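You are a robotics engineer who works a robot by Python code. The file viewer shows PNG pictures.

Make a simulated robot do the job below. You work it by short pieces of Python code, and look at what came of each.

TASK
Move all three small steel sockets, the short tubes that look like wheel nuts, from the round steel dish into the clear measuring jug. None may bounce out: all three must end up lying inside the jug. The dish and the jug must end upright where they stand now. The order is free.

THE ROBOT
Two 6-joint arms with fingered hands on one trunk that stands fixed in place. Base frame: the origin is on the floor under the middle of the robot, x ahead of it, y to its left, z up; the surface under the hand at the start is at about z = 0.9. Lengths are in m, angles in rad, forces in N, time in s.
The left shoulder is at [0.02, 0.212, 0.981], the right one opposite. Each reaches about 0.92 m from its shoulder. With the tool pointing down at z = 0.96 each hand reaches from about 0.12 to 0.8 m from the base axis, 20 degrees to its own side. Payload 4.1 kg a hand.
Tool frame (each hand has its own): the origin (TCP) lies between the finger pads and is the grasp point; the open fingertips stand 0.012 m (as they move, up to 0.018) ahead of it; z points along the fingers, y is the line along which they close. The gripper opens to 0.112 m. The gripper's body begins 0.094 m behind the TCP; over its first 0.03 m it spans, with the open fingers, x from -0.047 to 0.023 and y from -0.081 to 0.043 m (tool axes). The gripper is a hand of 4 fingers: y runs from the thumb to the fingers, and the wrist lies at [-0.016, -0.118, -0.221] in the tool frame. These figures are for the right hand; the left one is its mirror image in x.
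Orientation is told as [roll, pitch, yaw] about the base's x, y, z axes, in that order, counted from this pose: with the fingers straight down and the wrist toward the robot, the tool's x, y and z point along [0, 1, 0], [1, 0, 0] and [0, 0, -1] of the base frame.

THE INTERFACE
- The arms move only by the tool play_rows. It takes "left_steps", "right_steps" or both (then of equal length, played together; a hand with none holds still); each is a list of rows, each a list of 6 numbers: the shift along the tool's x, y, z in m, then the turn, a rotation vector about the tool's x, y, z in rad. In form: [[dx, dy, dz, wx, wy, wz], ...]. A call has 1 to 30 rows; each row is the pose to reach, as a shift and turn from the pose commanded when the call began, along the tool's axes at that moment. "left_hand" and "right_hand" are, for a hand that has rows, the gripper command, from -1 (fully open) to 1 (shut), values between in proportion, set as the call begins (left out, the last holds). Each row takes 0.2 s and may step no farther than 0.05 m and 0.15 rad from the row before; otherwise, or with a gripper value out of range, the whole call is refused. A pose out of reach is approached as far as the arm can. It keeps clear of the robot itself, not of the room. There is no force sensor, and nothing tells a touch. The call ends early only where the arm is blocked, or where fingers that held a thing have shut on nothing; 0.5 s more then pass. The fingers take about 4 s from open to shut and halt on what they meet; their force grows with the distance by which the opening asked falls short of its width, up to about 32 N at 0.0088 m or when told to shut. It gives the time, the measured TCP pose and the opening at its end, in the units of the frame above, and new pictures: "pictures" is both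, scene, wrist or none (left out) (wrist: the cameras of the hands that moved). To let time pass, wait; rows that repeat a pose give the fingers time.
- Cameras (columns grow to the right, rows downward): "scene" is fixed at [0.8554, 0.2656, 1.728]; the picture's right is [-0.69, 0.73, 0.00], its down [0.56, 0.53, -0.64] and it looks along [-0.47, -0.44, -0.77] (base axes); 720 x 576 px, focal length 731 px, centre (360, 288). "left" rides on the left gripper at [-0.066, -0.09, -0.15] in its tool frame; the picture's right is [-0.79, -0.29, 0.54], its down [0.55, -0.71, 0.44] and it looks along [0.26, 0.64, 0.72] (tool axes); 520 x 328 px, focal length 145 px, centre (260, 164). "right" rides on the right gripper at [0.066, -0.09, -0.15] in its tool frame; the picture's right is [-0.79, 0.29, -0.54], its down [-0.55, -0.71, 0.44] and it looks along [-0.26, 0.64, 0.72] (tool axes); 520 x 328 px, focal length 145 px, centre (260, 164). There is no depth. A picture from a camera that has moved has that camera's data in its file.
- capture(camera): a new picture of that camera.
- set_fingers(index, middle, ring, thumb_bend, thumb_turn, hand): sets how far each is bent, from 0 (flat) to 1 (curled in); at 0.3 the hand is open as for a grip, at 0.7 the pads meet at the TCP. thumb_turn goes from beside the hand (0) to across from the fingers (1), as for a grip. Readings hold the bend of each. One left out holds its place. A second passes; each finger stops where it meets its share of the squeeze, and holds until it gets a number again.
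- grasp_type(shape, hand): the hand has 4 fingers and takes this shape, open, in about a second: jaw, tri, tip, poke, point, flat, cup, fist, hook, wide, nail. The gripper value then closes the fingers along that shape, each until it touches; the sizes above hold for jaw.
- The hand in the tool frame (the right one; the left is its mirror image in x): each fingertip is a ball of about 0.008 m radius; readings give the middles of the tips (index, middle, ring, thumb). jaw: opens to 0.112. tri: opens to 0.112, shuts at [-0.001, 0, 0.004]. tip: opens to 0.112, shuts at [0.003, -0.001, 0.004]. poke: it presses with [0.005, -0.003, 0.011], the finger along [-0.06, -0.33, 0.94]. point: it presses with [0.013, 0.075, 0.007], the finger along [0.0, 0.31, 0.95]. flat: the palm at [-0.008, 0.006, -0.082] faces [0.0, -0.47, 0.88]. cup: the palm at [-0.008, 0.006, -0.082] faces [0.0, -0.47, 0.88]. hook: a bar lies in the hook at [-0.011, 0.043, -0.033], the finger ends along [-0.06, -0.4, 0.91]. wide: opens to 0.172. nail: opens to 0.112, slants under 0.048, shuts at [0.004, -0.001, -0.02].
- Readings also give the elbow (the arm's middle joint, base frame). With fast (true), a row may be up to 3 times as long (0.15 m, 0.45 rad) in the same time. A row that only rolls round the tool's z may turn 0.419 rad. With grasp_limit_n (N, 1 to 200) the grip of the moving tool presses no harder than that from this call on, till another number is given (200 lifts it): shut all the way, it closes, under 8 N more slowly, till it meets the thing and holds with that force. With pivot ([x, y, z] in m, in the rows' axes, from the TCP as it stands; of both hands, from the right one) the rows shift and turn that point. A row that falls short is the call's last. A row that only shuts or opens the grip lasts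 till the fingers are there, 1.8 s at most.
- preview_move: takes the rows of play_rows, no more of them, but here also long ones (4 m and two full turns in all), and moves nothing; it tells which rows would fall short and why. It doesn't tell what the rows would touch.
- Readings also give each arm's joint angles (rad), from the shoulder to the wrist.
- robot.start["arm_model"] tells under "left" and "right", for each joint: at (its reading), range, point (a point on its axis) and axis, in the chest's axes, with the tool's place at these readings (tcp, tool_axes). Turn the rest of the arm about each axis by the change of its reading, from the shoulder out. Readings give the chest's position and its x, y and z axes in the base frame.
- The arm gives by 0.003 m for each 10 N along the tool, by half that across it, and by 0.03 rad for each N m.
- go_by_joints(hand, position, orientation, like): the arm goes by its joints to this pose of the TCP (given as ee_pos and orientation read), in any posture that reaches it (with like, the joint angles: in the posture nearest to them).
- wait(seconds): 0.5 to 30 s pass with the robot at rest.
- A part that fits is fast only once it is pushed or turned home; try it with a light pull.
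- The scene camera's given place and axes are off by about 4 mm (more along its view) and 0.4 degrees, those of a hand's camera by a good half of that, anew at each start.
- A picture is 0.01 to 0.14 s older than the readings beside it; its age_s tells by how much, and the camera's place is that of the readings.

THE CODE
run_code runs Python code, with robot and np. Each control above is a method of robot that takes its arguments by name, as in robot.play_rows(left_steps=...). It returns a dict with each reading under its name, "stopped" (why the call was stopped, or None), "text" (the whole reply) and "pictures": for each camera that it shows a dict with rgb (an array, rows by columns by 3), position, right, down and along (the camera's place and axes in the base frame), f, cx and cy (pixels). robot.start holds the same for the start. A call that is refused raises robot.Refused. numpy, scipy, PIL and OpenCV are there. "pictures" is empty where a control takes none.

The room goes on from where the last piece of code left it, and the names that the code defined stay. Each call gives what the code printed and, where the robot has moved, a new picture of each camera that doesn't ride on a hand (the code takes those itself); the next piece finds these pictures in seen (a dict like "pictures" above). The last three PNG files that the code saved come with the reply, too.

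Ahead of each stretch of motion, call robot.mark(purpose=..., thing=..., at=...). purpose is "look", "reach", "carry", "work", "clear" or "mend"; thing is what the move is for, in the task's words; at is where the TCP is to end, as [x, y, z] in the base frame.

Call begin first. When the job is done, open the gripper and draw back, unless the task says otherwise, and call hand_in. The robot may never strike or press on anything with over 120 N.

Request:
begin()

```text
The code runs in /workdir/runs/start0.
clock: 0.0
left_ee_pos: [0.3562, 0.1656, 1.2567]
left_orientation: [-0.001, -0.001, 0.001]
left_width: 0.1113
left_shape: jaw
left_bend: [0.3, 0.3, 0.3, 0.3, 0.97]
left_fingertips: [[-0.0122, 0.0632, 0.0042], [0.0109, 0.0641, 0.0046], [0.0342, 0.0641, 0.0003], [-0.0002, -0.0639, 0.0024]]
left_joint angles: [-0.902, -0.066, 0.0, 1.611, -0.705, 1.431, 0.826]
left_elbow: [0.0255, 0.3335, 1.3339]
right_ee_pos: [0.4366, -0.1562, 1.2153]
right_orientation: [0.0, 0.0, 0.001]
right_width: 0.1115
right_shape: jaw
right_bend: [0.3, 0.3, 0.3, 0.3, 0.97]
right_fingertips: [[0.0121, 0.0634, 0.0043], [-0.0108, 0.0639, 0.0038], [-0.0335, 0.064, 0.0001], [0.0006, -0.0638, 0.0015]]
right_joint angles: [-0.71, 0.075, 0.0, 1.6, -0.696, 1.206, 0.763]
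right_elbow: [0.07, -0.3008, 1.3414]
chest position: [-0.0, -0.0001, 0.9794]
chest axes: [[1.0, 0.0, 0.0], [0.0, 1.0, 0.0], [0.0, 0.0, 1.0]]
at 0 s; pictures: scene
```

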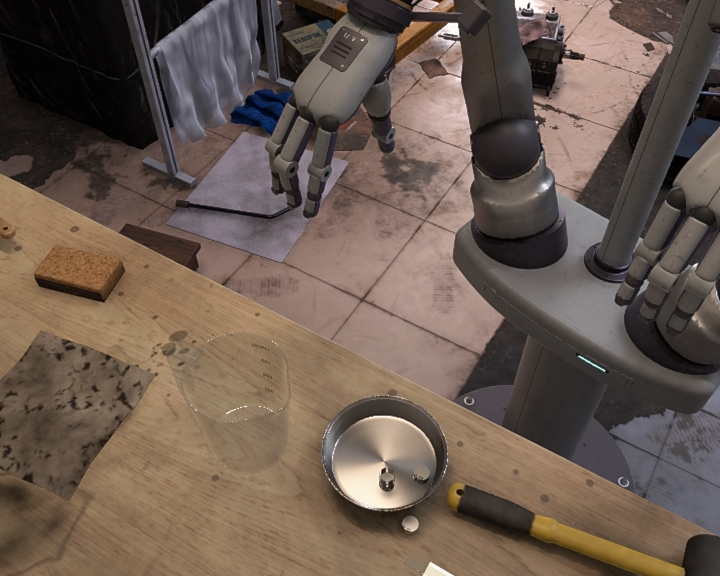

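```python
from PIL import Image
import cv2
print(robot.start.keys())
P={}
for c in ['scene','left','right']:
    r=robot.capture(camera=c)
    p=r['pictures'][c]; P[c]=p
    print(c,{k:v for k,v in p.items() if k!='rgb'})
im=Image.fromarray(P['scene']['rgb'])
im.crop((300,370,500,560)).resize((1200,1140),Image.BICUBIC).save('s.png')
Image.fromarray(P['left']['rgb']).resize((1560,984),Image.BICUBIC).save('l.png')
Image.fromarray(P['right']['rgb']).resize((1560,984),Image.BICUBIC).save('r.png')
print(robot.start['arm_model'])
```

```text
dict_keys(['stopped', 'text', 'clock', 'left_ee_pos', 'left_orientation', 'left_width', 'left_shape', 'left_bend', 'left_fingertips', 'left_joint angles', 'left_elbow', 'right_ee_pos', 'right_orientation', 'right_width', 'right_shape', 'right_bend', 'right_fingertips', 'right_joint angles', 'right_elbow', 'chest position', 'chest axes', 'pictures', 'arm_model'])
scene {'position': array([0.8554, 0.2656, 1.728 ]), 'right': array([-0.6878,  0.7259,  0.    ]), 'down': array([ 0.5558,  0.5266, -0.6433]), 'along': array([-0.467 , -0.4425, -0.7656]), 'f': 731.4, 'cx': 360.0, 'cy': 288.0, 'age_s': 0.052}
left {'position': array([0.2656, 0.0994, 1.4083]), 'right': array([-0.2879, -0.7921, -0.5382]), 'down': array([-0.7098,  0.5538, -0.4353]), 'along': array([ 0.6429,  0.2566, -0.7216]), 'f': 144.8, 'cx': 260.0, 'cy': 164.0, 'age_s': 0.024}
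right {'position': array([ 0.3468, -0.0909,  1.3655]), 'right': array([ 0.2859, -0.7935,  0.5373]), 'down': array([-0.7092, -0.5522, -0.4382]), 'along': array([ 0.6444, -0.2558, -0.7206]), 'f': 144.8, 'cx': 260.0, 'cy': 164.0, 'age_s': 0.025}
{'left': {'at': [-0.90234, -0.06615, 0.0, 1.61094, -0.70511, 1.43169, 0.82554], 'range': [[-2.25147, 2.25147], [-1.46608, 2.05949], [0.0, 0.0], [0.03491, 2.56563], [-2.86234, 2.86234], [-2.00713, 2.00713], [-3.00197, 3.00197]], 'point': [[0.02, 0.1566, -0.1514], [0.02, 0.2119, 0.0], [0.0154, 0.2556, 0.1027], [0.0272, 0.3315, 0.3543], [0.0823, 0.2793, 0.4145], [0.2373, 0.1827, 0.4982], [0.2795, 0.1827, 0.4423]], 'axis': [[0.0, 0.3429, 0.9394], [0.7848, 0.5822, -0.2125], [0.0, 0.0, 0.0], [0.7848, 0.5822, -0.2125], [-0.6196, 0.728, -0.2935], [0.5872, 0.678, 0.4422], [-0.6018, 0.0003, 0.7987]], 'slides': [False, False, False, False, False, False, False], 'tcp': [0.3555, 0.1661, 0.2768], 'tool_axes': [[0.0004, 1.0, -0.0001], [1.0, -0.0004, 0.0], [0.0, -0.0001, -1.0]]}, 'right': {'at': [-0.70965, 0.07575, 0.0, 1.60047, -0.69656, 1.20637, 0.76236], 'range': [[-2.25147, 2.25147], [-1.46608, 2.05949], [0.0, 0.0], [0.03491, 2.56563], [-2.86234, 2.86234], [-2.00713, 2.00713], [-3.00197, 3.00197]], 'point': [[0.02, -0.1566, -0.1514], [0.02, -0.2119, 0.0], [0.0264, -0.2449, 0.1065], [0.0688, -0.2988, 0.3605], [0.1395, -0.251, 0.4063], [0.3181, -0.1732, 0.4558], [0.3602, -0.1731, 0.3999]], 'axis': [[0.0, 0.3429, -0.9394], [-0.6515, 0.7126, 0.2601], [0.0, 0.0, 0.0], [-0.6515, 0.7126, 0.2601], [0.7544, 0.6447, 0.1233], [-0.551, 0.7241, -0.4149], [0.6022, 0.0009, -0.7983]], 'slides': [False, False, False, False, False, False, False], 'tcp': [0.4364, -0.1564, 0.2345], 'tool_axes': [[0.0005, 1.0, 0.0015], [1.0, -0.0005, 0.0005], [0.0005, 0.0015, -1.0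]]}}
at 0 s; pictures: s.png, l.png, r.png
```

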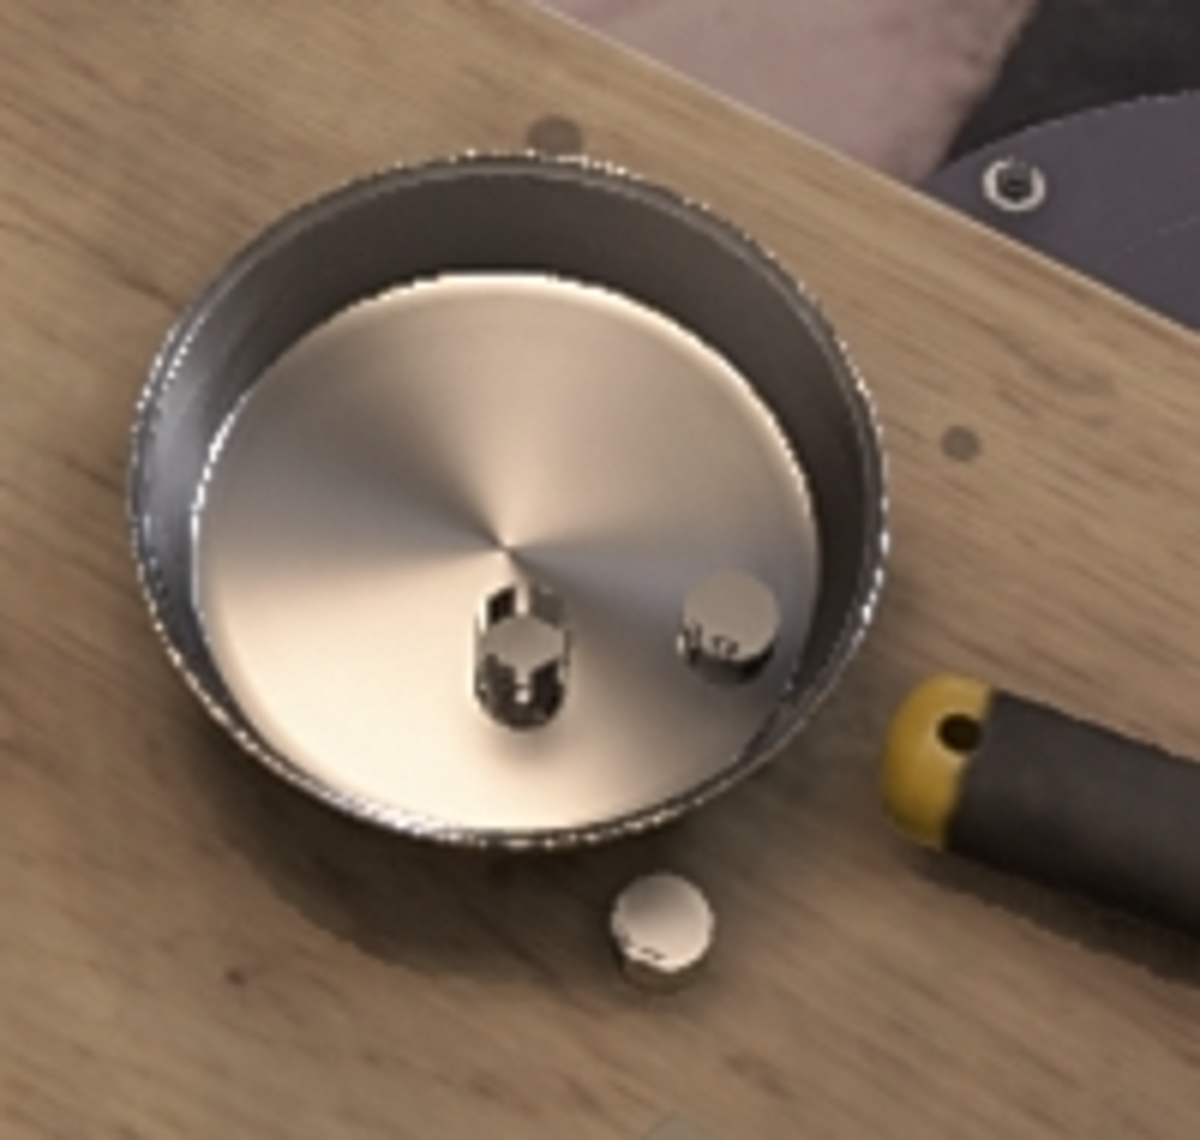

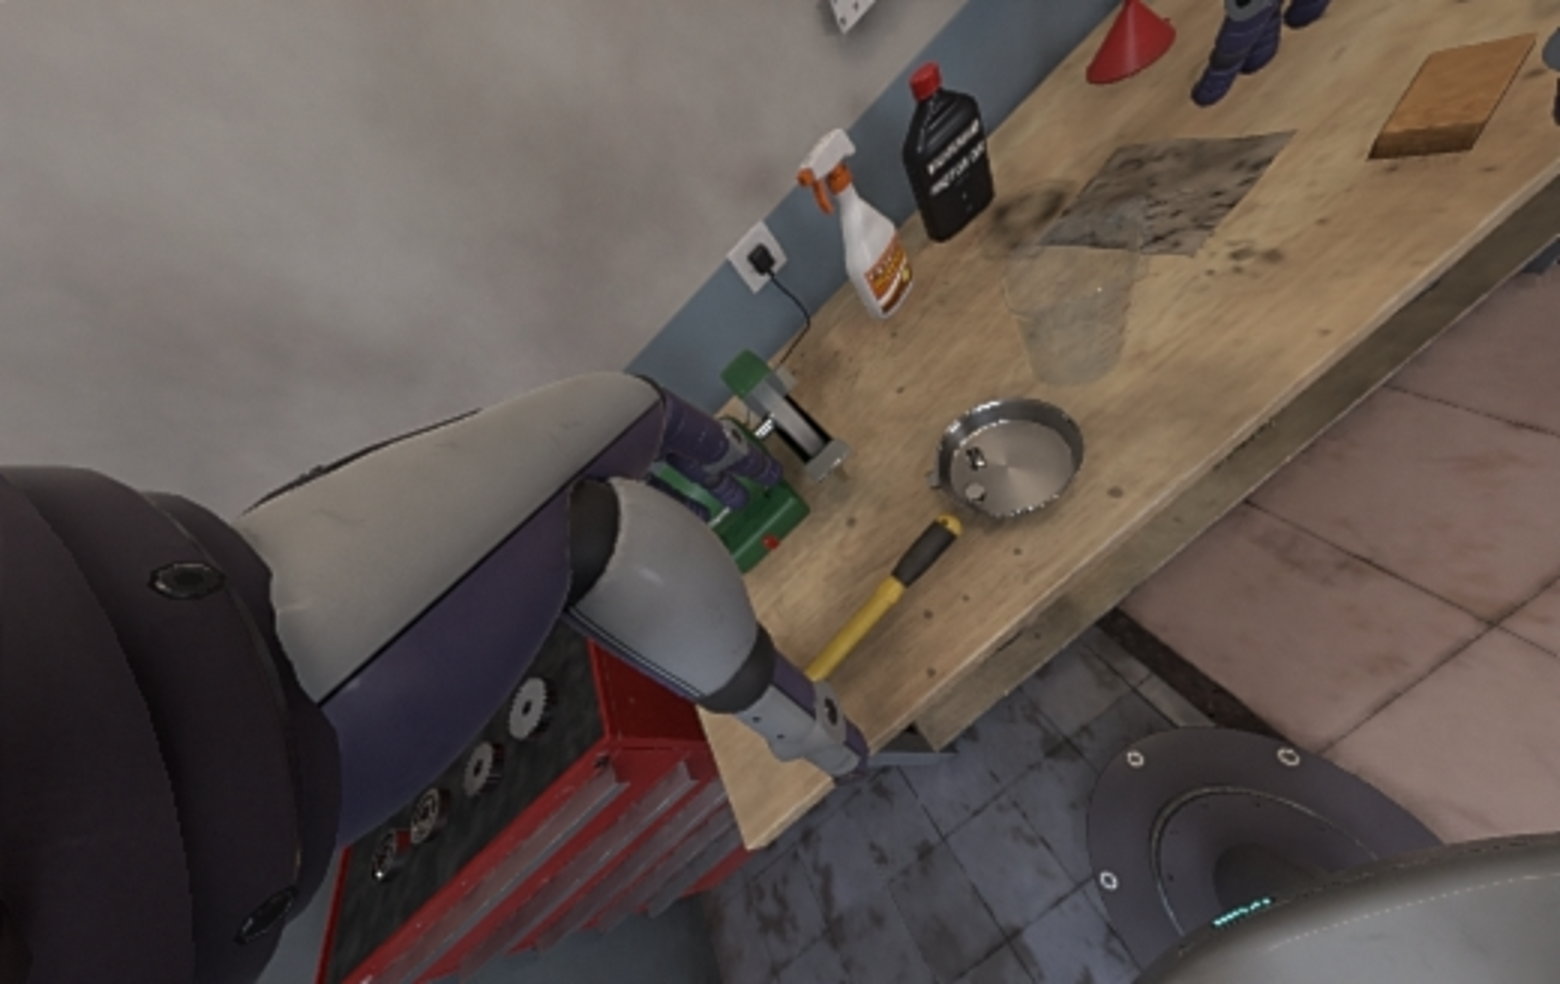

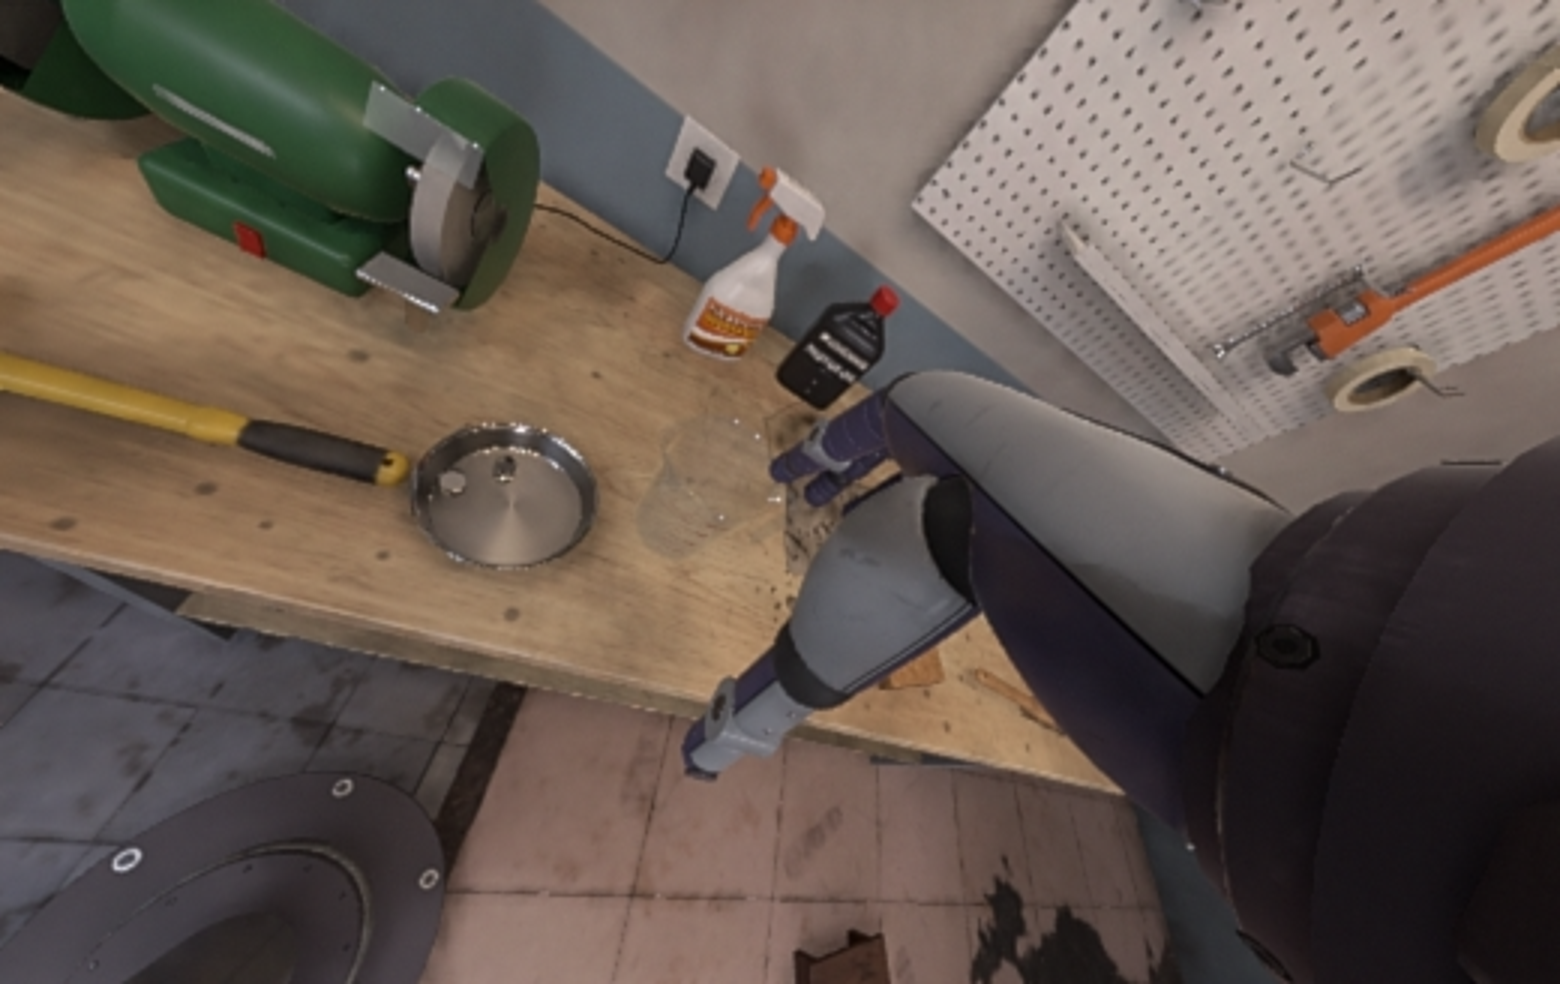

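```python
def crop(p,box,s,name):
    im=Image.fromarray(p['rgb']).crop(box)
    im.resize((im.width*s,im.height*s),Image.LANCZOS).save(name)
crop(P['scene'],(365,450,445,545),12,'s.png')
crop(P['left'],(300,120,375,185),16,'l.png')
crop(P['right'],(125,125,210,200),14,'r.png')
def ray(p,u,v):
    d=np.array(p['along'])+np.array(p['right'])*(u-p['cx'])/p['f']+np.array(p['down'])*(v-p['cy'])/p['f']
    return np.array(p['position']),d/np.linalg.norm(d)
def onz(p,u,v,z):
    o,d=ray(p,u,v); return o+d*(z-o[2])/d[2]
def proj(p,X):
    X=np.array(X)-p['position']; z=X@p['along']
    return np.stack([p['cx']+p['f']*(X@p['right'])/z,p['cy']+p['f']*(X@p['down'])/z],-1)
def tri(obs):
    A=np.zeros((3,3));b=np.zeros(3)
    for p,u,v in obs:
        o,d=ray(p,u,v);M=np.eye(3)-np.outer(d,d);A+=M;b+=M@o
    X=np.linalg.solve(A,b)
    return X,[ (proj(p,X)-[u,v]).round(1) for p,u,v in obs]
S,L,R=P['scene'],P['left'],P['right']
print('dish c',tri([(S,300+505/6,370+548/6),(L,1010/3,466/3),(R,511/3,503/3)]))
print('B',tri([(S,300+730/6,370+613/6),(L,975/3,491/3),(R,452/3,481/3)]))
print('A',tri([(S,300+523/6,370+640/6),(L,975/3,456/3),(R,505/3,466/3)]))
print('C',tri([(S,300+663/6,370+918/6),(L,933/3,480/3)]))
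```

```text
dish c (array([0.53686899, 0.00260487, 0.91166832]), [array([-1. , -1.1]), array([-0.9,  0.1]), array([-0.1,  0.6])])
B (array([0.52287346, 0.04991068, 0.92668511]), [array([-0.6, -0.4]), array([-0.1,  0.2]), array([ 0. , -0.1])])
A (array([0.55795425, 0.02607078, 0.93394574]), [array([-0.8, -0.5]), array([-0.1,  0.2]), array([-0.1, -0.1])])
C (array([0.5741383 , 0.07870105, 0.91387786]), [array([-0. , -0.1]), array([ 0., -0.])])
at 0 s; pictures: s.png, l.png, r.png
```

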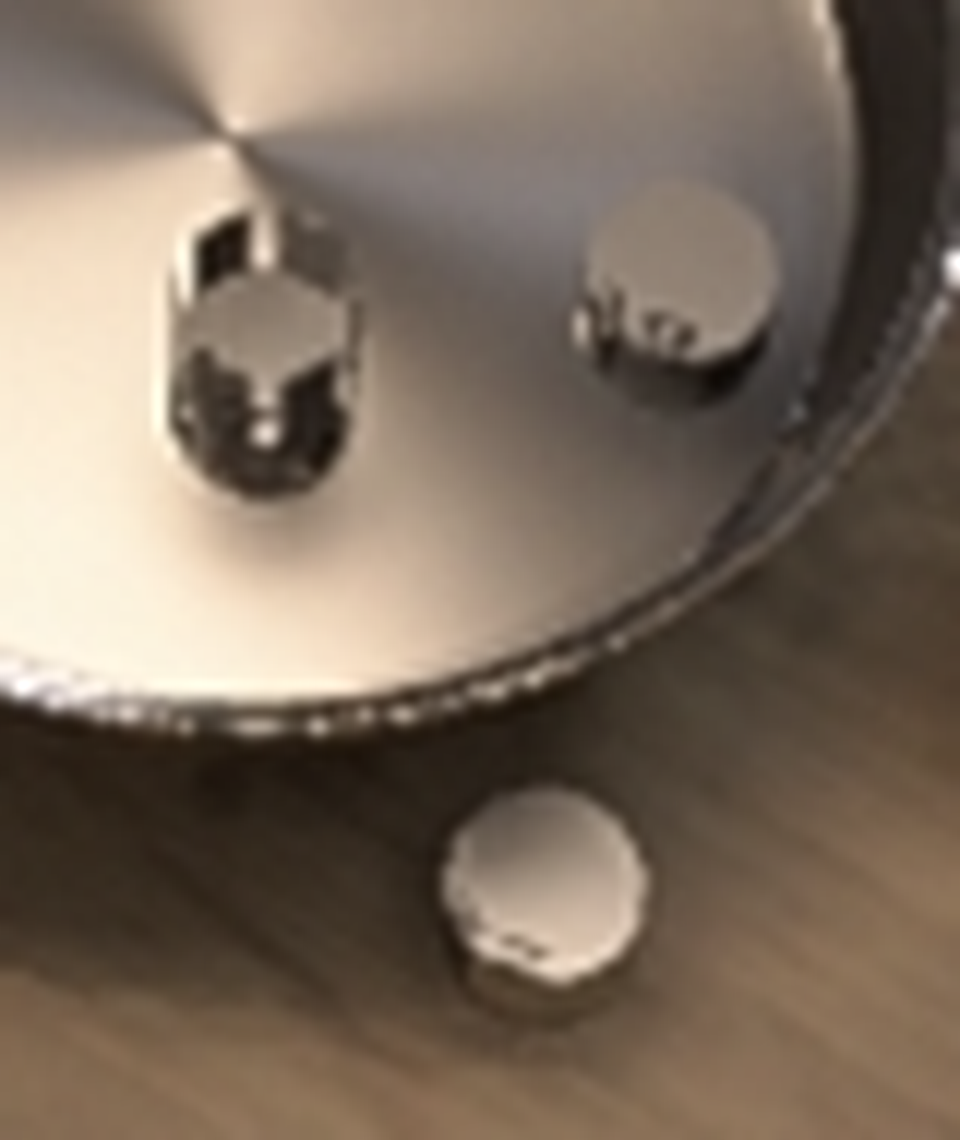

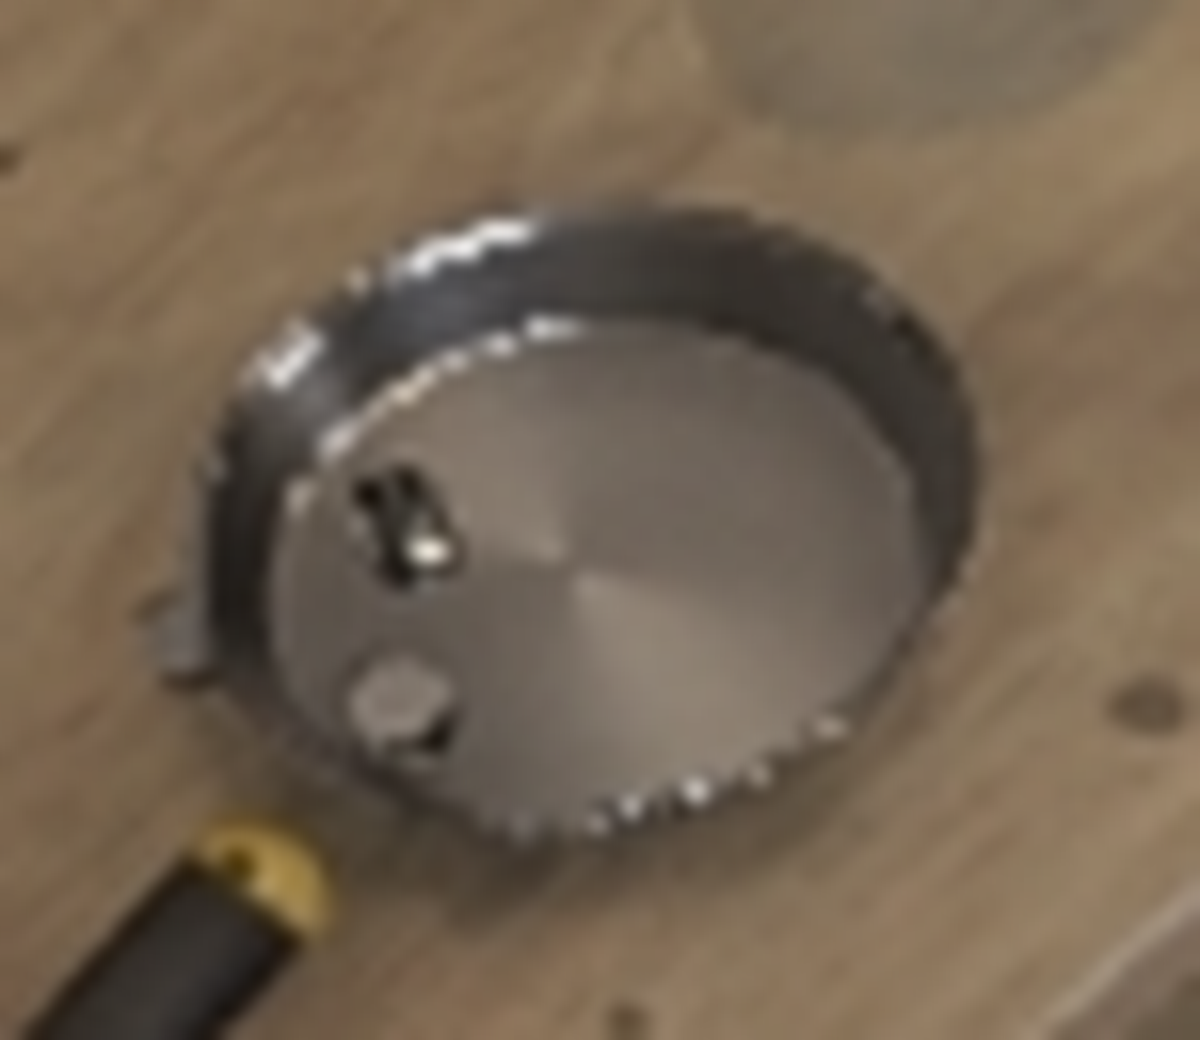

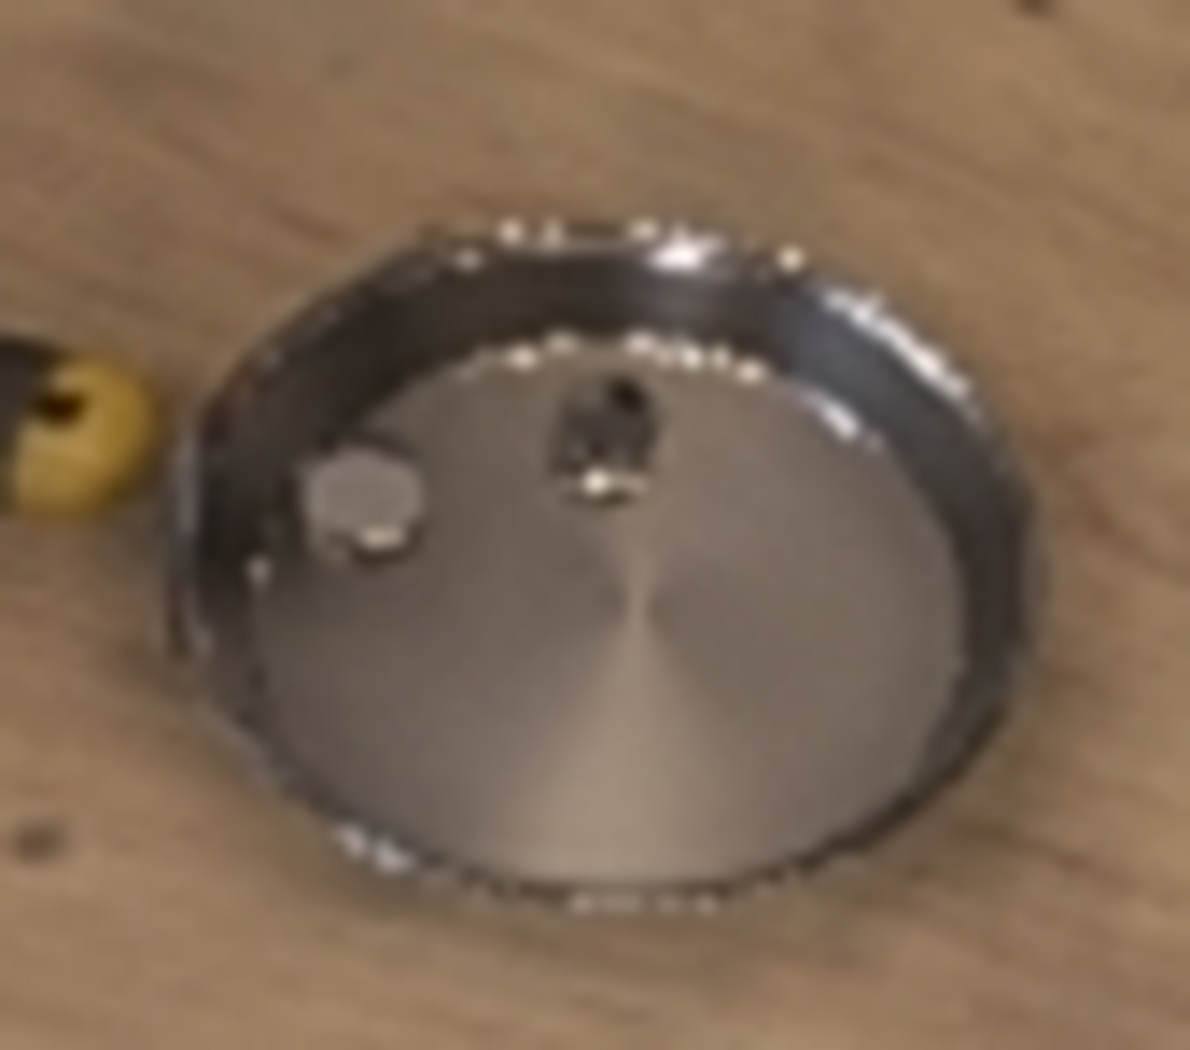

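```python
crop(S,(150,310,320,490),7,'s.png')
def enh(p,box,s,name,g=2.5):
    a=p['rgb'][box[1]:box[3],box[0]:box[2]].astype(float)
    m=a.mean((0,1)); a=np.clip((a-m)*g+128,0,255).astype(np.uint8)
    im=Image.fromarray(a); im.resize((im.width*s,im.height*s),Image.LANCZOS).save(name)
enh(S,(150,310,320,490),7,'s.png')
enh(L,(320,55,400,140),12,'l.png')
enh(R,(200,120,280,200),12,'r.png')
print('stain',tri([(S,300+555/6,370+135/6),(L,1115/3,492/3),(R,511/3,613/3)]))
print('stain',tri([(S,300+960/6,370+443/6),(L,1017/3,551/3),(R,382/3,555/3)]))
print('stain',tri([(S,544.5,498.5),(L,928/3,613/3),(R,265/3,525/3)]))
```

```text
stain (array([ 0.45291888, -0.05806209,  0.90197387]), [array([-0.7, -0.3]), array([-0.1,  0.1]), array([-0.3, -0. ])])
stain (array([0.44932088, 0.05245396, 0.89927143]), [array([-0.8, -0.4]), array([-0. ,  0.3]), array([-0.1, -0.2])])
stain (array([0.43600972, 0.16074145, 0.87324226]), [array([-11.3,   2.8]), array([4.6, 1. ]), array([-10.9,  -5.4])])
at 0 s; pictures: s.png, l.png, r.png
```

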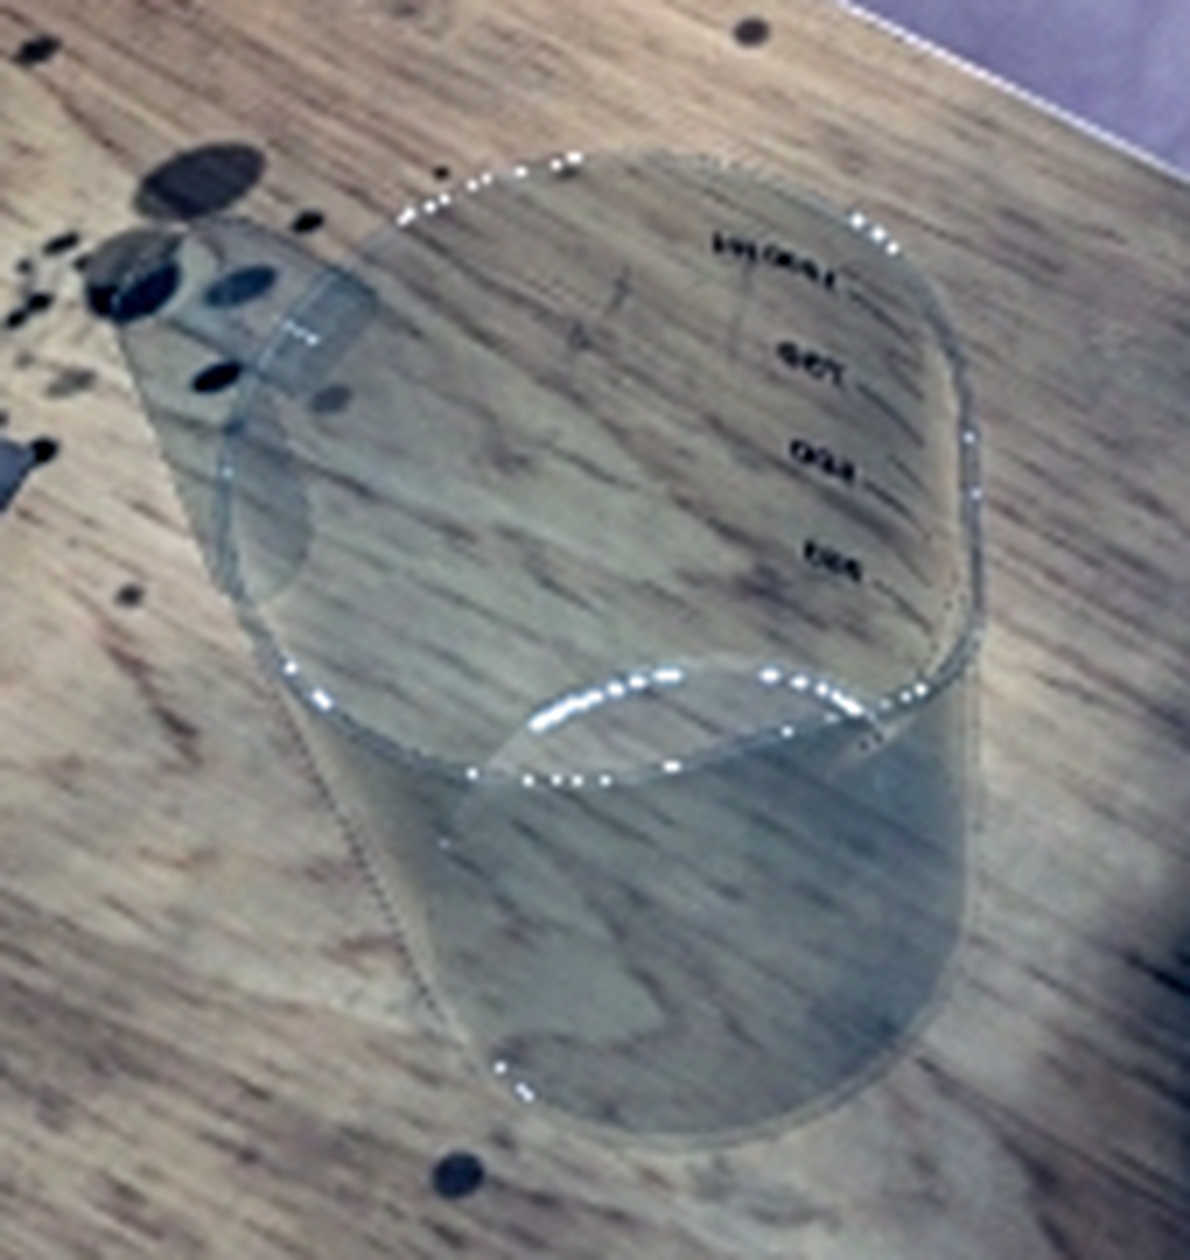

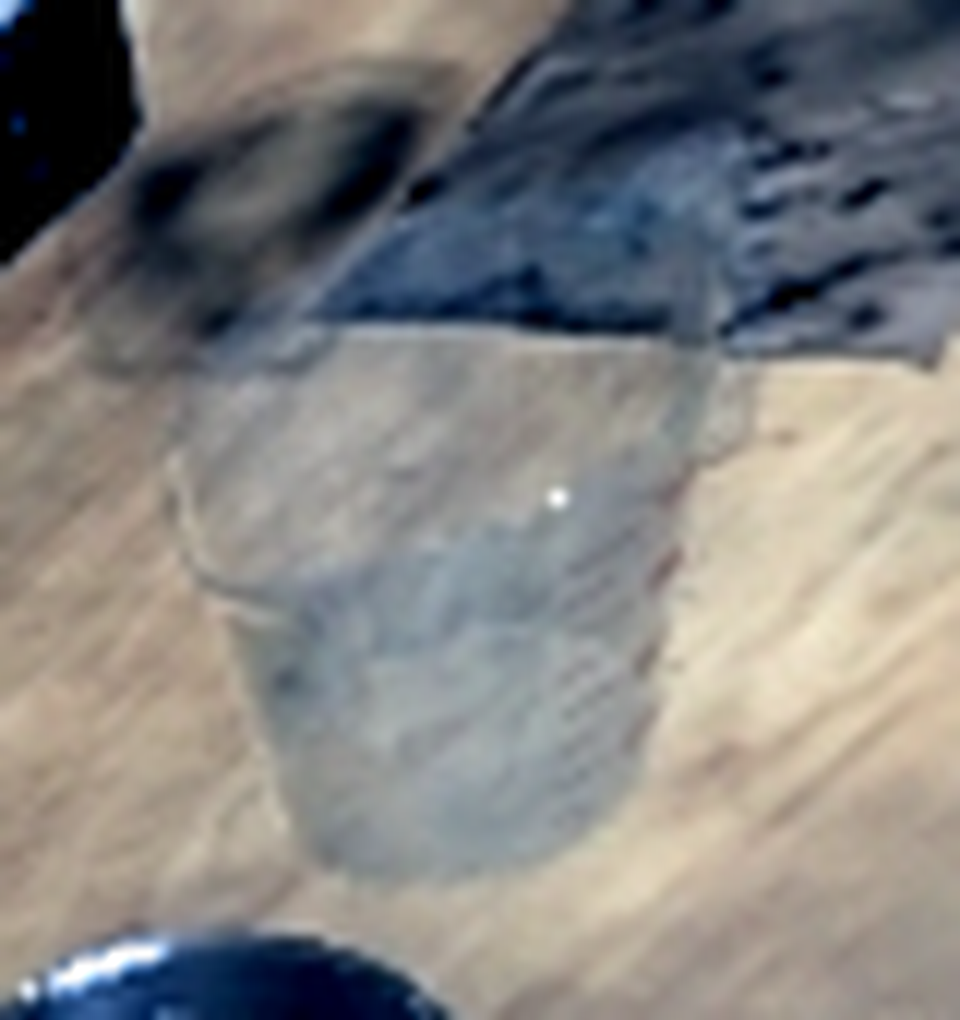

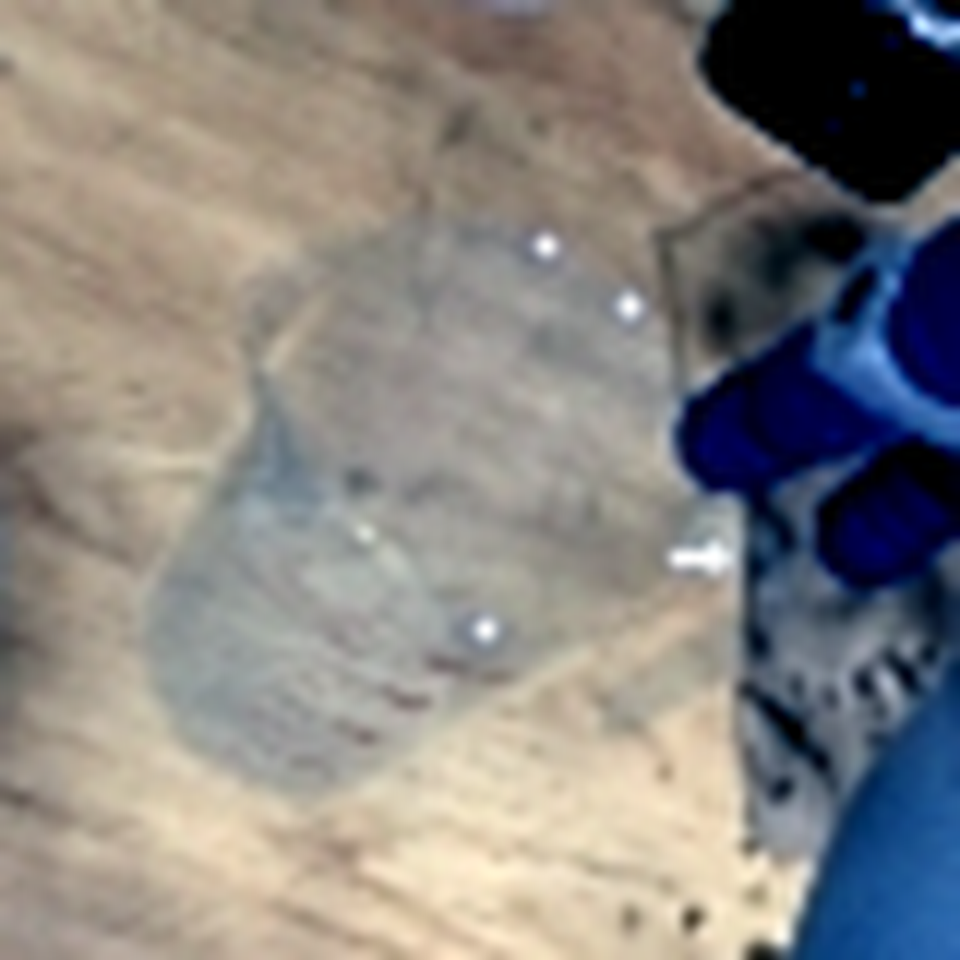

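```python
from scipy.optimize import least_squares
def fitc(p,pts,z):
    X=np.array([onz(p,u,v,z) for u,v in pts])[:,:2]
    f=lambda q:np.linalg.norm(X-q[:2],axis=1)-q[2]
    r=least_squares(f,[*X.mean(0),0.05]); return r.x.round(4),np.abs(r.fun).max().round(4)
off=np.array([-0.75,-0.45])
jb=[np.array((150+u/7,310+v/7))+off for u,v in [(500,1075),(600,1135),(690,1150),(800,1125),(900,1060),(965,960),(975,880),(440,980)]]
print('jug base',fitc(S,jb,0.902))
jr=[np.array((150+u/7,310+v/7))+off for u,v in [(405,215),(480,180),(575,155),(700,155),(860,218),(940,320),(265,345),(222,470),(235,590),(290,668),(380,740),(472,773),(575,781)]]
for z in [1.02,1.04,1.05,1.06,1.07]: print(z,fitc(S,jr,z))
jrR=[(200+u/12,120+v/12) for u,v in [(430,215),(545,245),(630,305),(670,380),(485,628),(365,535),(330,245)]]
for z in [1.02,1.04,1.05,1.06,1.07]: print('R',z,fitc(R,jrR,z))
dr=[np.array((300+u/6,370+v/6))+off for u,v in [(130,500),(170,335),(300,205),(480,152),(690,200),(820,330),(887,520),(840,680),(700,800),(520,845),(350,815),(200,695)]]
for z in [0.93,0.935,0.94,0.945,0.95]: print('dish',z,fitc(S,dr,z))
df=[np.array((300+u/6,370+v/6))+off for u,v in [(195,560),(225,440),(330,320),(490,272),(650,310),(780,430),(820,570),(215,660)]]
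print(fitc(S,df,0.913))
drR=[(125+u/14,125+v/14) for u,v in [(168,560),(230,380),(430,240),(640,228),(850,290),(1000,440),(1045,600),(980,770),(800,880),(620,905),(380,850),(220,710)]]
for z in [0.93,0.935,0.94,0.945,0.95]: print('dishR',z,fitc(R,drR,z))
```

```text
jug base (array([ 0.6254, -0.1424,  0.0483]), np.float64(0.0005))
1.02 (array([ 0.6166, -0.1596,  0.0612]), np.float64(0.0007))
1.04 (array([ 0.6234, -0.1476,  0.0595]), np.float64(0.0007))
1.05 (array([ 0.6267, -0.1416,  0.0586]), np.float64(0.0007))
1.06 (array([ 0.6301, -0.1356,  0.0577]), np.float64(0.0007))
1.07 (array([ 0.6335, -0.1295,  0.0569]), np.float64(0.0007))
R 1.02 (array([ 0.6457, -0.1457,  0.0613]), np.float64(0.0028))
R 1.04 (array([ 0.6284, -0.1425,  0.0578]), np.float64(0.0026))
R 1.05 (array([ 0.6197, -0.1409,  0.056 ]), np.float64(0.0025))
R 1.06 (array([ 0.6111, -0.1393,  0.0542]), np.float64(0.0024))
R 1.07 (array([ 0.6024, -0.1377,  0.0525]), np.float64(0.0024))
dish 0.93 (array([ 5.335e-01, -5.000e-04,  7.590e-02]), np.float64(0.0022))
dish 0.935 (array([0.5355, 0.0012, 0.0754]), np.float64(0.0022))
dish 0.94 (array([0.5376, 0.0029, 0.0749]), np.float64(0.0022))
dish 0.945 (array([0.5396, 0.0045, 0.0745]), np.float64(0.0022))
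dish 0.95 (array([0.5416, 0.0062, 0.074 ]), np.float64(0.0021))
(array([0.5375, 0.004 , 0.0631]), np.float64(0.0007))
dishR 0.93 (array([0.5424, 0.0042, 0.0766]), np.float64(0.0022))
dishR 0.935 (array([0.5402, 0.0031, 0.0757]), np.float64(0.0022))
dishR 0.94 (array([0.5379, 0.002 , 0.0749]), np.float64(0.0021))
dishR 0.945 (array([0.5357, 0.0009, 0.074 ]), np.float64(0.0021))
dishR 0.95 (array([ 5.334e-01, -2.000e-04,  7.310e-02]), np.float64(0.0021))
at 0 s; pictures: none, as the robot has not moved
```

```python
from scipy.spatial.transform import Rotation as Rot, Slerp
R0=np.array([[0,1,0],[1,0,0],[0,0,-1.]]).T
def ori(r,p,y): return Rot.from_euler('xyz',[r,p,y]).as_matrix()@R0
cmd={h:[np.array(robot.start[h+'_ee_pos'],float),ori(*robot.start[h+'_orientation'])] for h in ['left','right']}
def bez(pts,n=400):
    t=np.linspace(0,1,n)[:,None]; q=[np.array(p,float)[None] for p in pts]
    while len(q)>1: q=[(1-t)*a+t*b for a,b in zip(q[:-1],q[1:])]
    return q[0]
def plan(h,pts,R1=None,step=0.035,n=None,rfrac=(0,1)):
    p0,Ra=cmd[h]; R1=Ra if R1 is None else R1
    c=bez([p0]+list(pts)); s=np.r_[0,np.cumsum(np.linalg.norm(np.diff(c,axis=0),axis=1))]
    rv=Rot.from_matrix(Ra.T@R1).as_rotvec()
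    if n is None: n=int(max(2,np.ceil(1.5*s[-1]/step),np.ceil(1.5*np.linalg.norm(rv)/(rfrac[1]-rfrac[0])/0.12)))
    rows=[]
    for i in range(1,n+1):
        t=i/n; u=3*t*t-2*t**3
        p=np.array([np.interp(u*s[-1],s,c[:,k]) for k in range(3)]) if s[-1]>0 else p0
        w=np.clip((u-rfrac[0])/(rfrac[1]-rfrac[0]),0,1)
        rows.append([*(Ra.T@(p-p0)),*(rv*w)])
    return [[float(x) for x in r] for r in rows],np.array(pts[-1],float),R1
def show(r,h):
    print('stopped',r['stopped'],'t',r['clock'])
    for k in ['ee_pos','orientation','width','bend','fingertips','joint angles']: print(' ',k,np.round(r[h+'_'+k],4).tolist())
def go(h,pts,R1=None,grip=None,step=0.035,n=None,rfrac=(0,1),**kw):
    global last
    rows,p,R1=plan(h,pts,R1,step,n,rfrac)
    a={h+'_steps':rows}
    if grip is not None: a[h+'_hand']=grip
    r=robot.play_rows(**a,**kw); cmd[h]=[p,R1]; last=r
    if r['stopped']: print(r['text'])
    show(r,h); return r
A=onz(S,386.7+off[0],484.8+off[1],0.912); print('A',A)
print('rest',tri([(L,827/3,460/3),(R,408/3,283/3)]))
Rg=ori(0,0,np.radians(8))
tgt=[A[0],A[1],0.985]
pts=[[0.50,0.0,1.19],[A[0],A[1],1.12],tgt]
print(robot.preview_move(right_steps=plan('right',pts,Rg)[0])['text'])
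```

```text
A [0.55780771 0.02611742 0.912     ]
rest (array([0.6280787 , 0.17039545, 0.99873405]), [array([0.2, 0.2]), array([ 0.1, -0.3])])
every row is in reach
right fingertips at the last pose, as now bent (base frame): [[0.619, 0.047, 0.981], [0.623, 0.024, 0.981], [0.626, 0.001, 0.985], [0.495, 0.017, 0.983]]
at 0 s; pictures: scene
```

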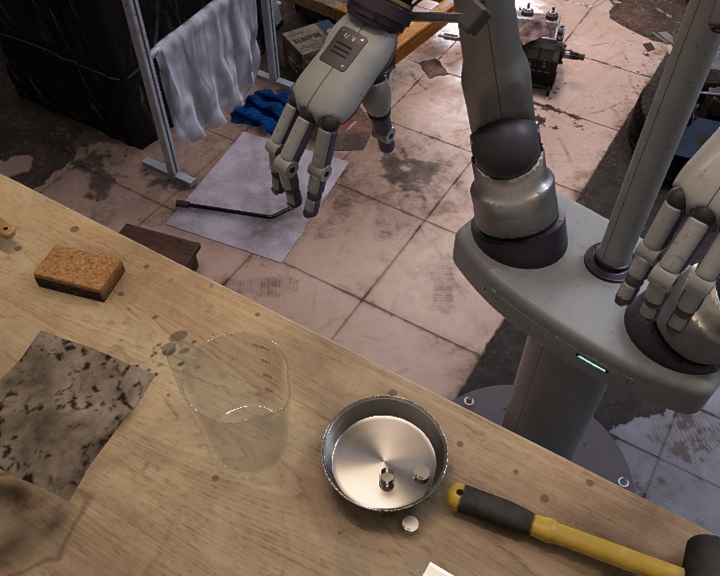

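```python
gv=lambda w:1-2*w/0.112
robot.mark(purpose='reach',thing='first steel socket in the dish',at=[float(A[0]),float(A[1]),0.931])
r=robot.grasp_type(shape='tip',hand='right'); show(r,'right')
r=go('right',pts,Rg,grip=gv(0.036),pictures='both')
R1=r['pictures']['right']; S1=r['pictures']['scene']
Image.fromarray(R1['rgb']).resize((1560,984),Image.BICUBIC).save('r.png')
print(proj(R1,A))
u,v=proj(R1,[0.55,0.05,0.92]).astype(int)
crop(R1,(u-50,v-45,u+50,v+45),12,'r2.png')
```

```text
stopped None t 0.9
  ee_pos [0.4365, -0.1562, 1.2153]
  orientation [0.0, 0.0, 0.001]
  width 0.1122
  bend [0.3, 0.9, 0.9, 0.3, 0.97]
  fingertips [[0.0121, 0.0634, 0.0043], [-0.0113, -0.0156, -0.0335], [-0.0275, -0.0176, -0.0382], [0.0006, -0.0638, 0.0015]]
  joint angles [-0.71, 0.075, 0.0, 1.6, -0.696, 1.206, 0.763]
stopped None t 4.6
  ee_pos [0.557, 0.0257, 0.9858]
  orientation [-0.001, -0.001, 0.136]
  width 0.035
  bend [0.57, 0.91, 0.94, 0.57, 1.0]
  fingertips [[0.0085, 0.0251, 0.0046], [-0.0107, -0.0162, -0.0351], [-0.0269, -0.0215, -0.0441], [-0.0007, -0.0271, 0.0032]]
  joint angles [-0.625, 0.607, 0.0, 1.782, -1.096, 0.609, 1.262]
[232.96564267 207.99152422]
at 5 s; pictures: scene, r.png, r2.png
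```

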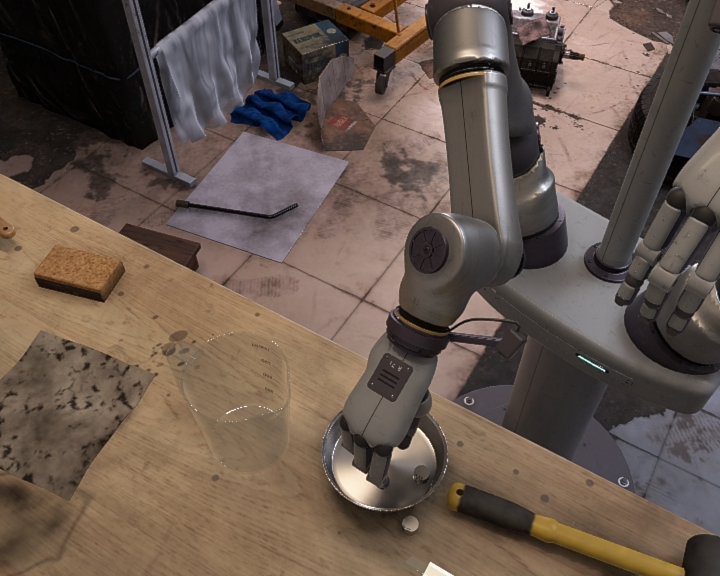

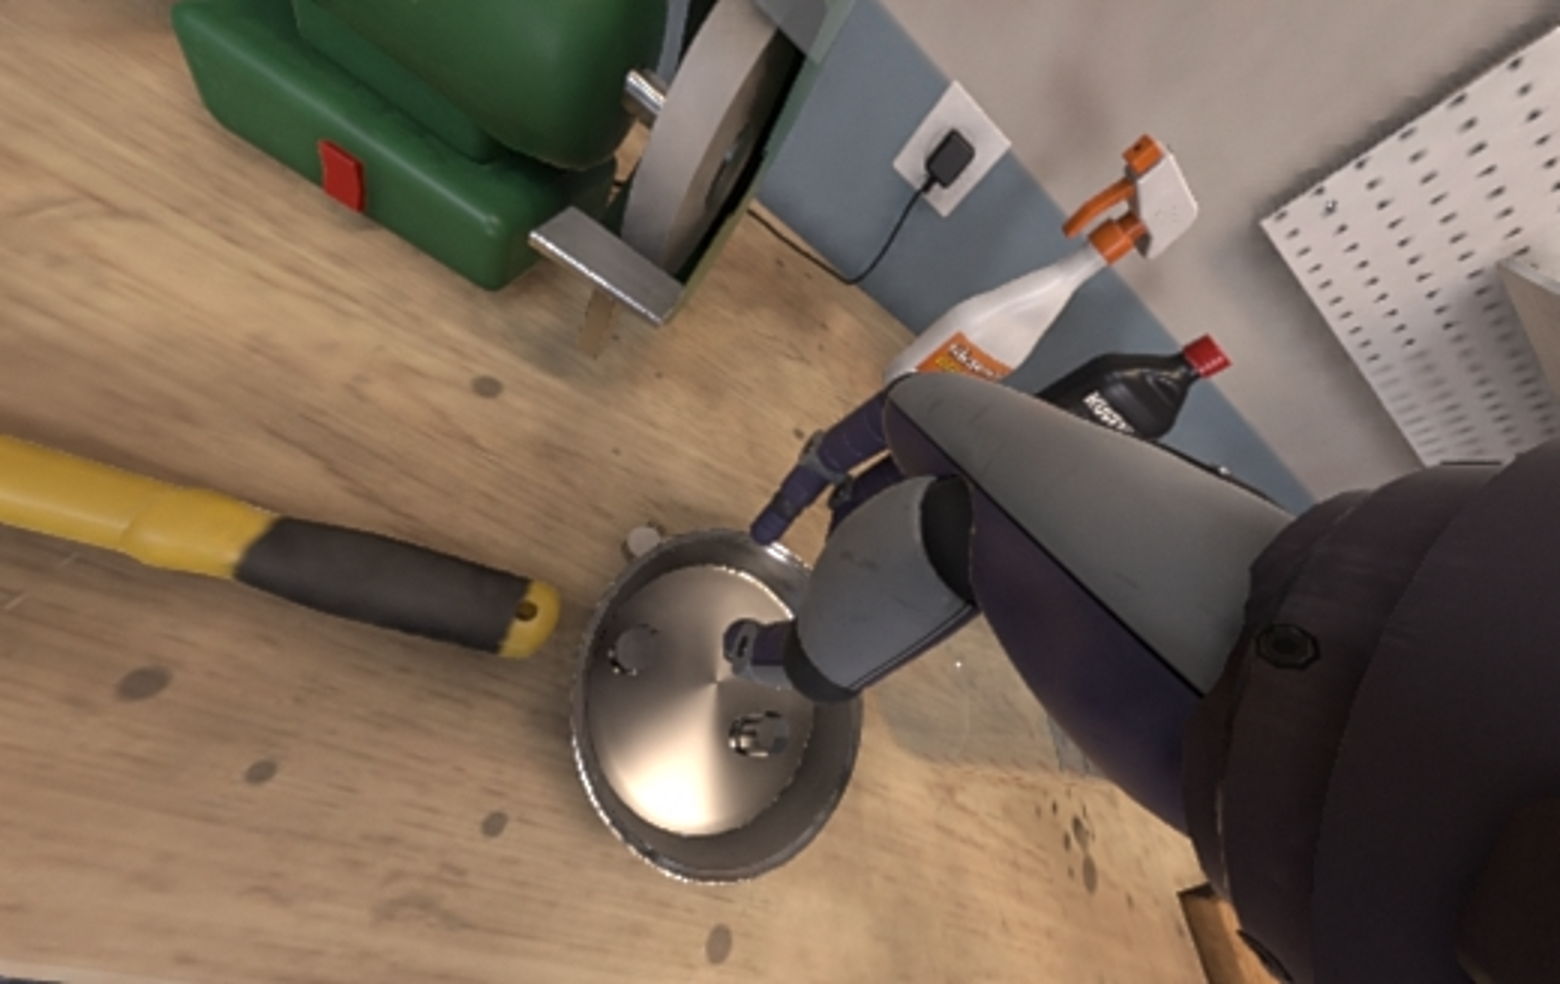

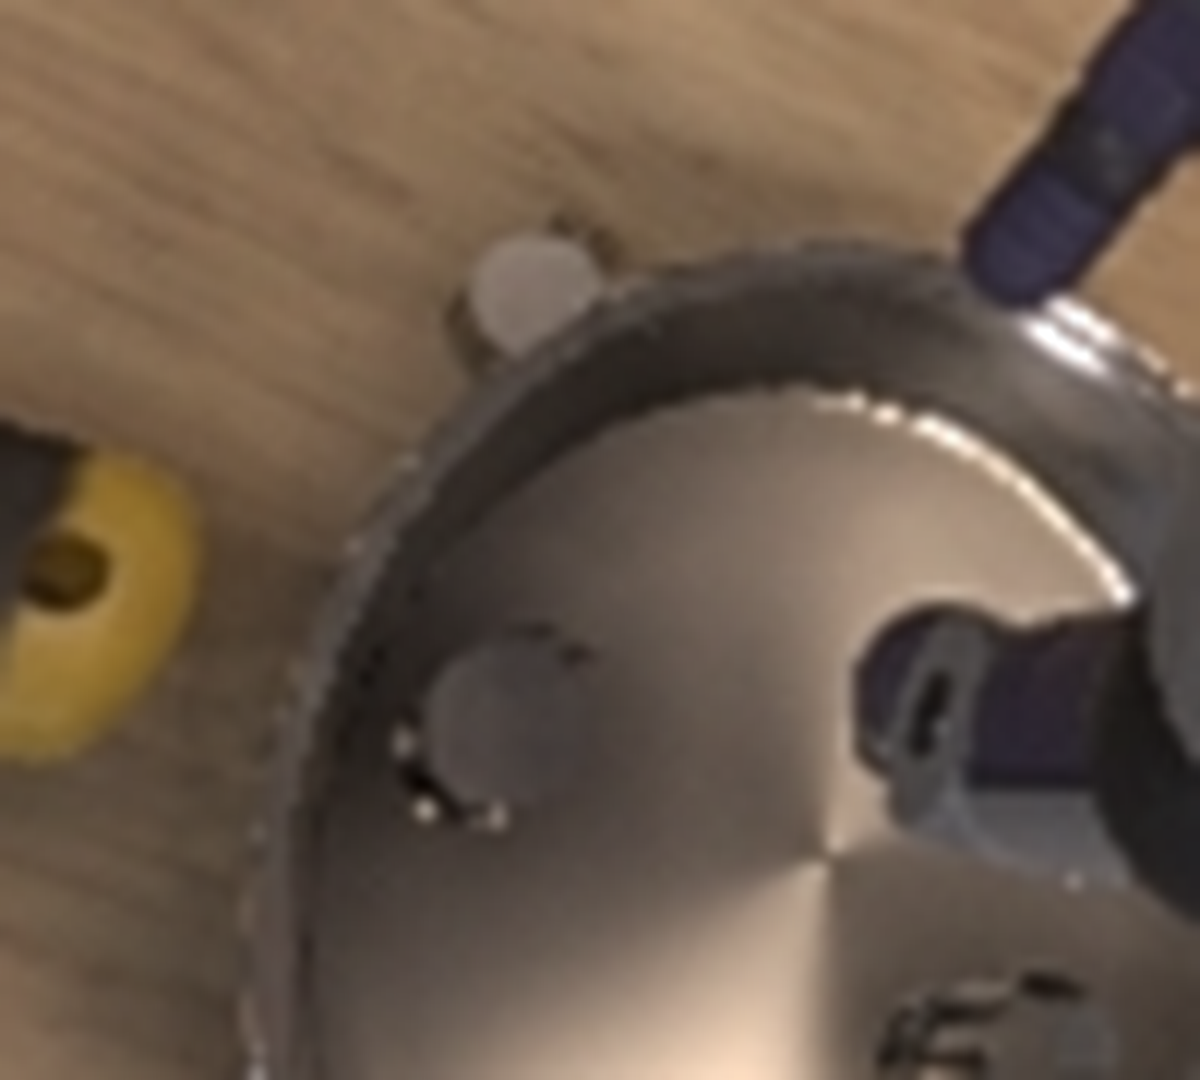

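```python
def cap(c): return robot.capture(camera=c)['pictures'][c]
S1,L1,R1=cap('scene'),cap('left'),cap('right')
crop(S1,(300,370,500,560),6,'s.png')
crop(L1,(300,120,375,185),16,'l.png')
crop(R1,(180,165,295,300),9,'r.png')
print(onz(R1,253,245,0.927))
print(proj(S1,onz(R1,253,245,0.927)),proj(L1,onz(R1,253,245,0.927)))
```

```text
[ 0.52575352 -0.024812    0.927     ]
[373.0004271  434.27613118] [344.74962147 150.83557221]
at 5 s; pictures: s.png, l.png, r.png
```

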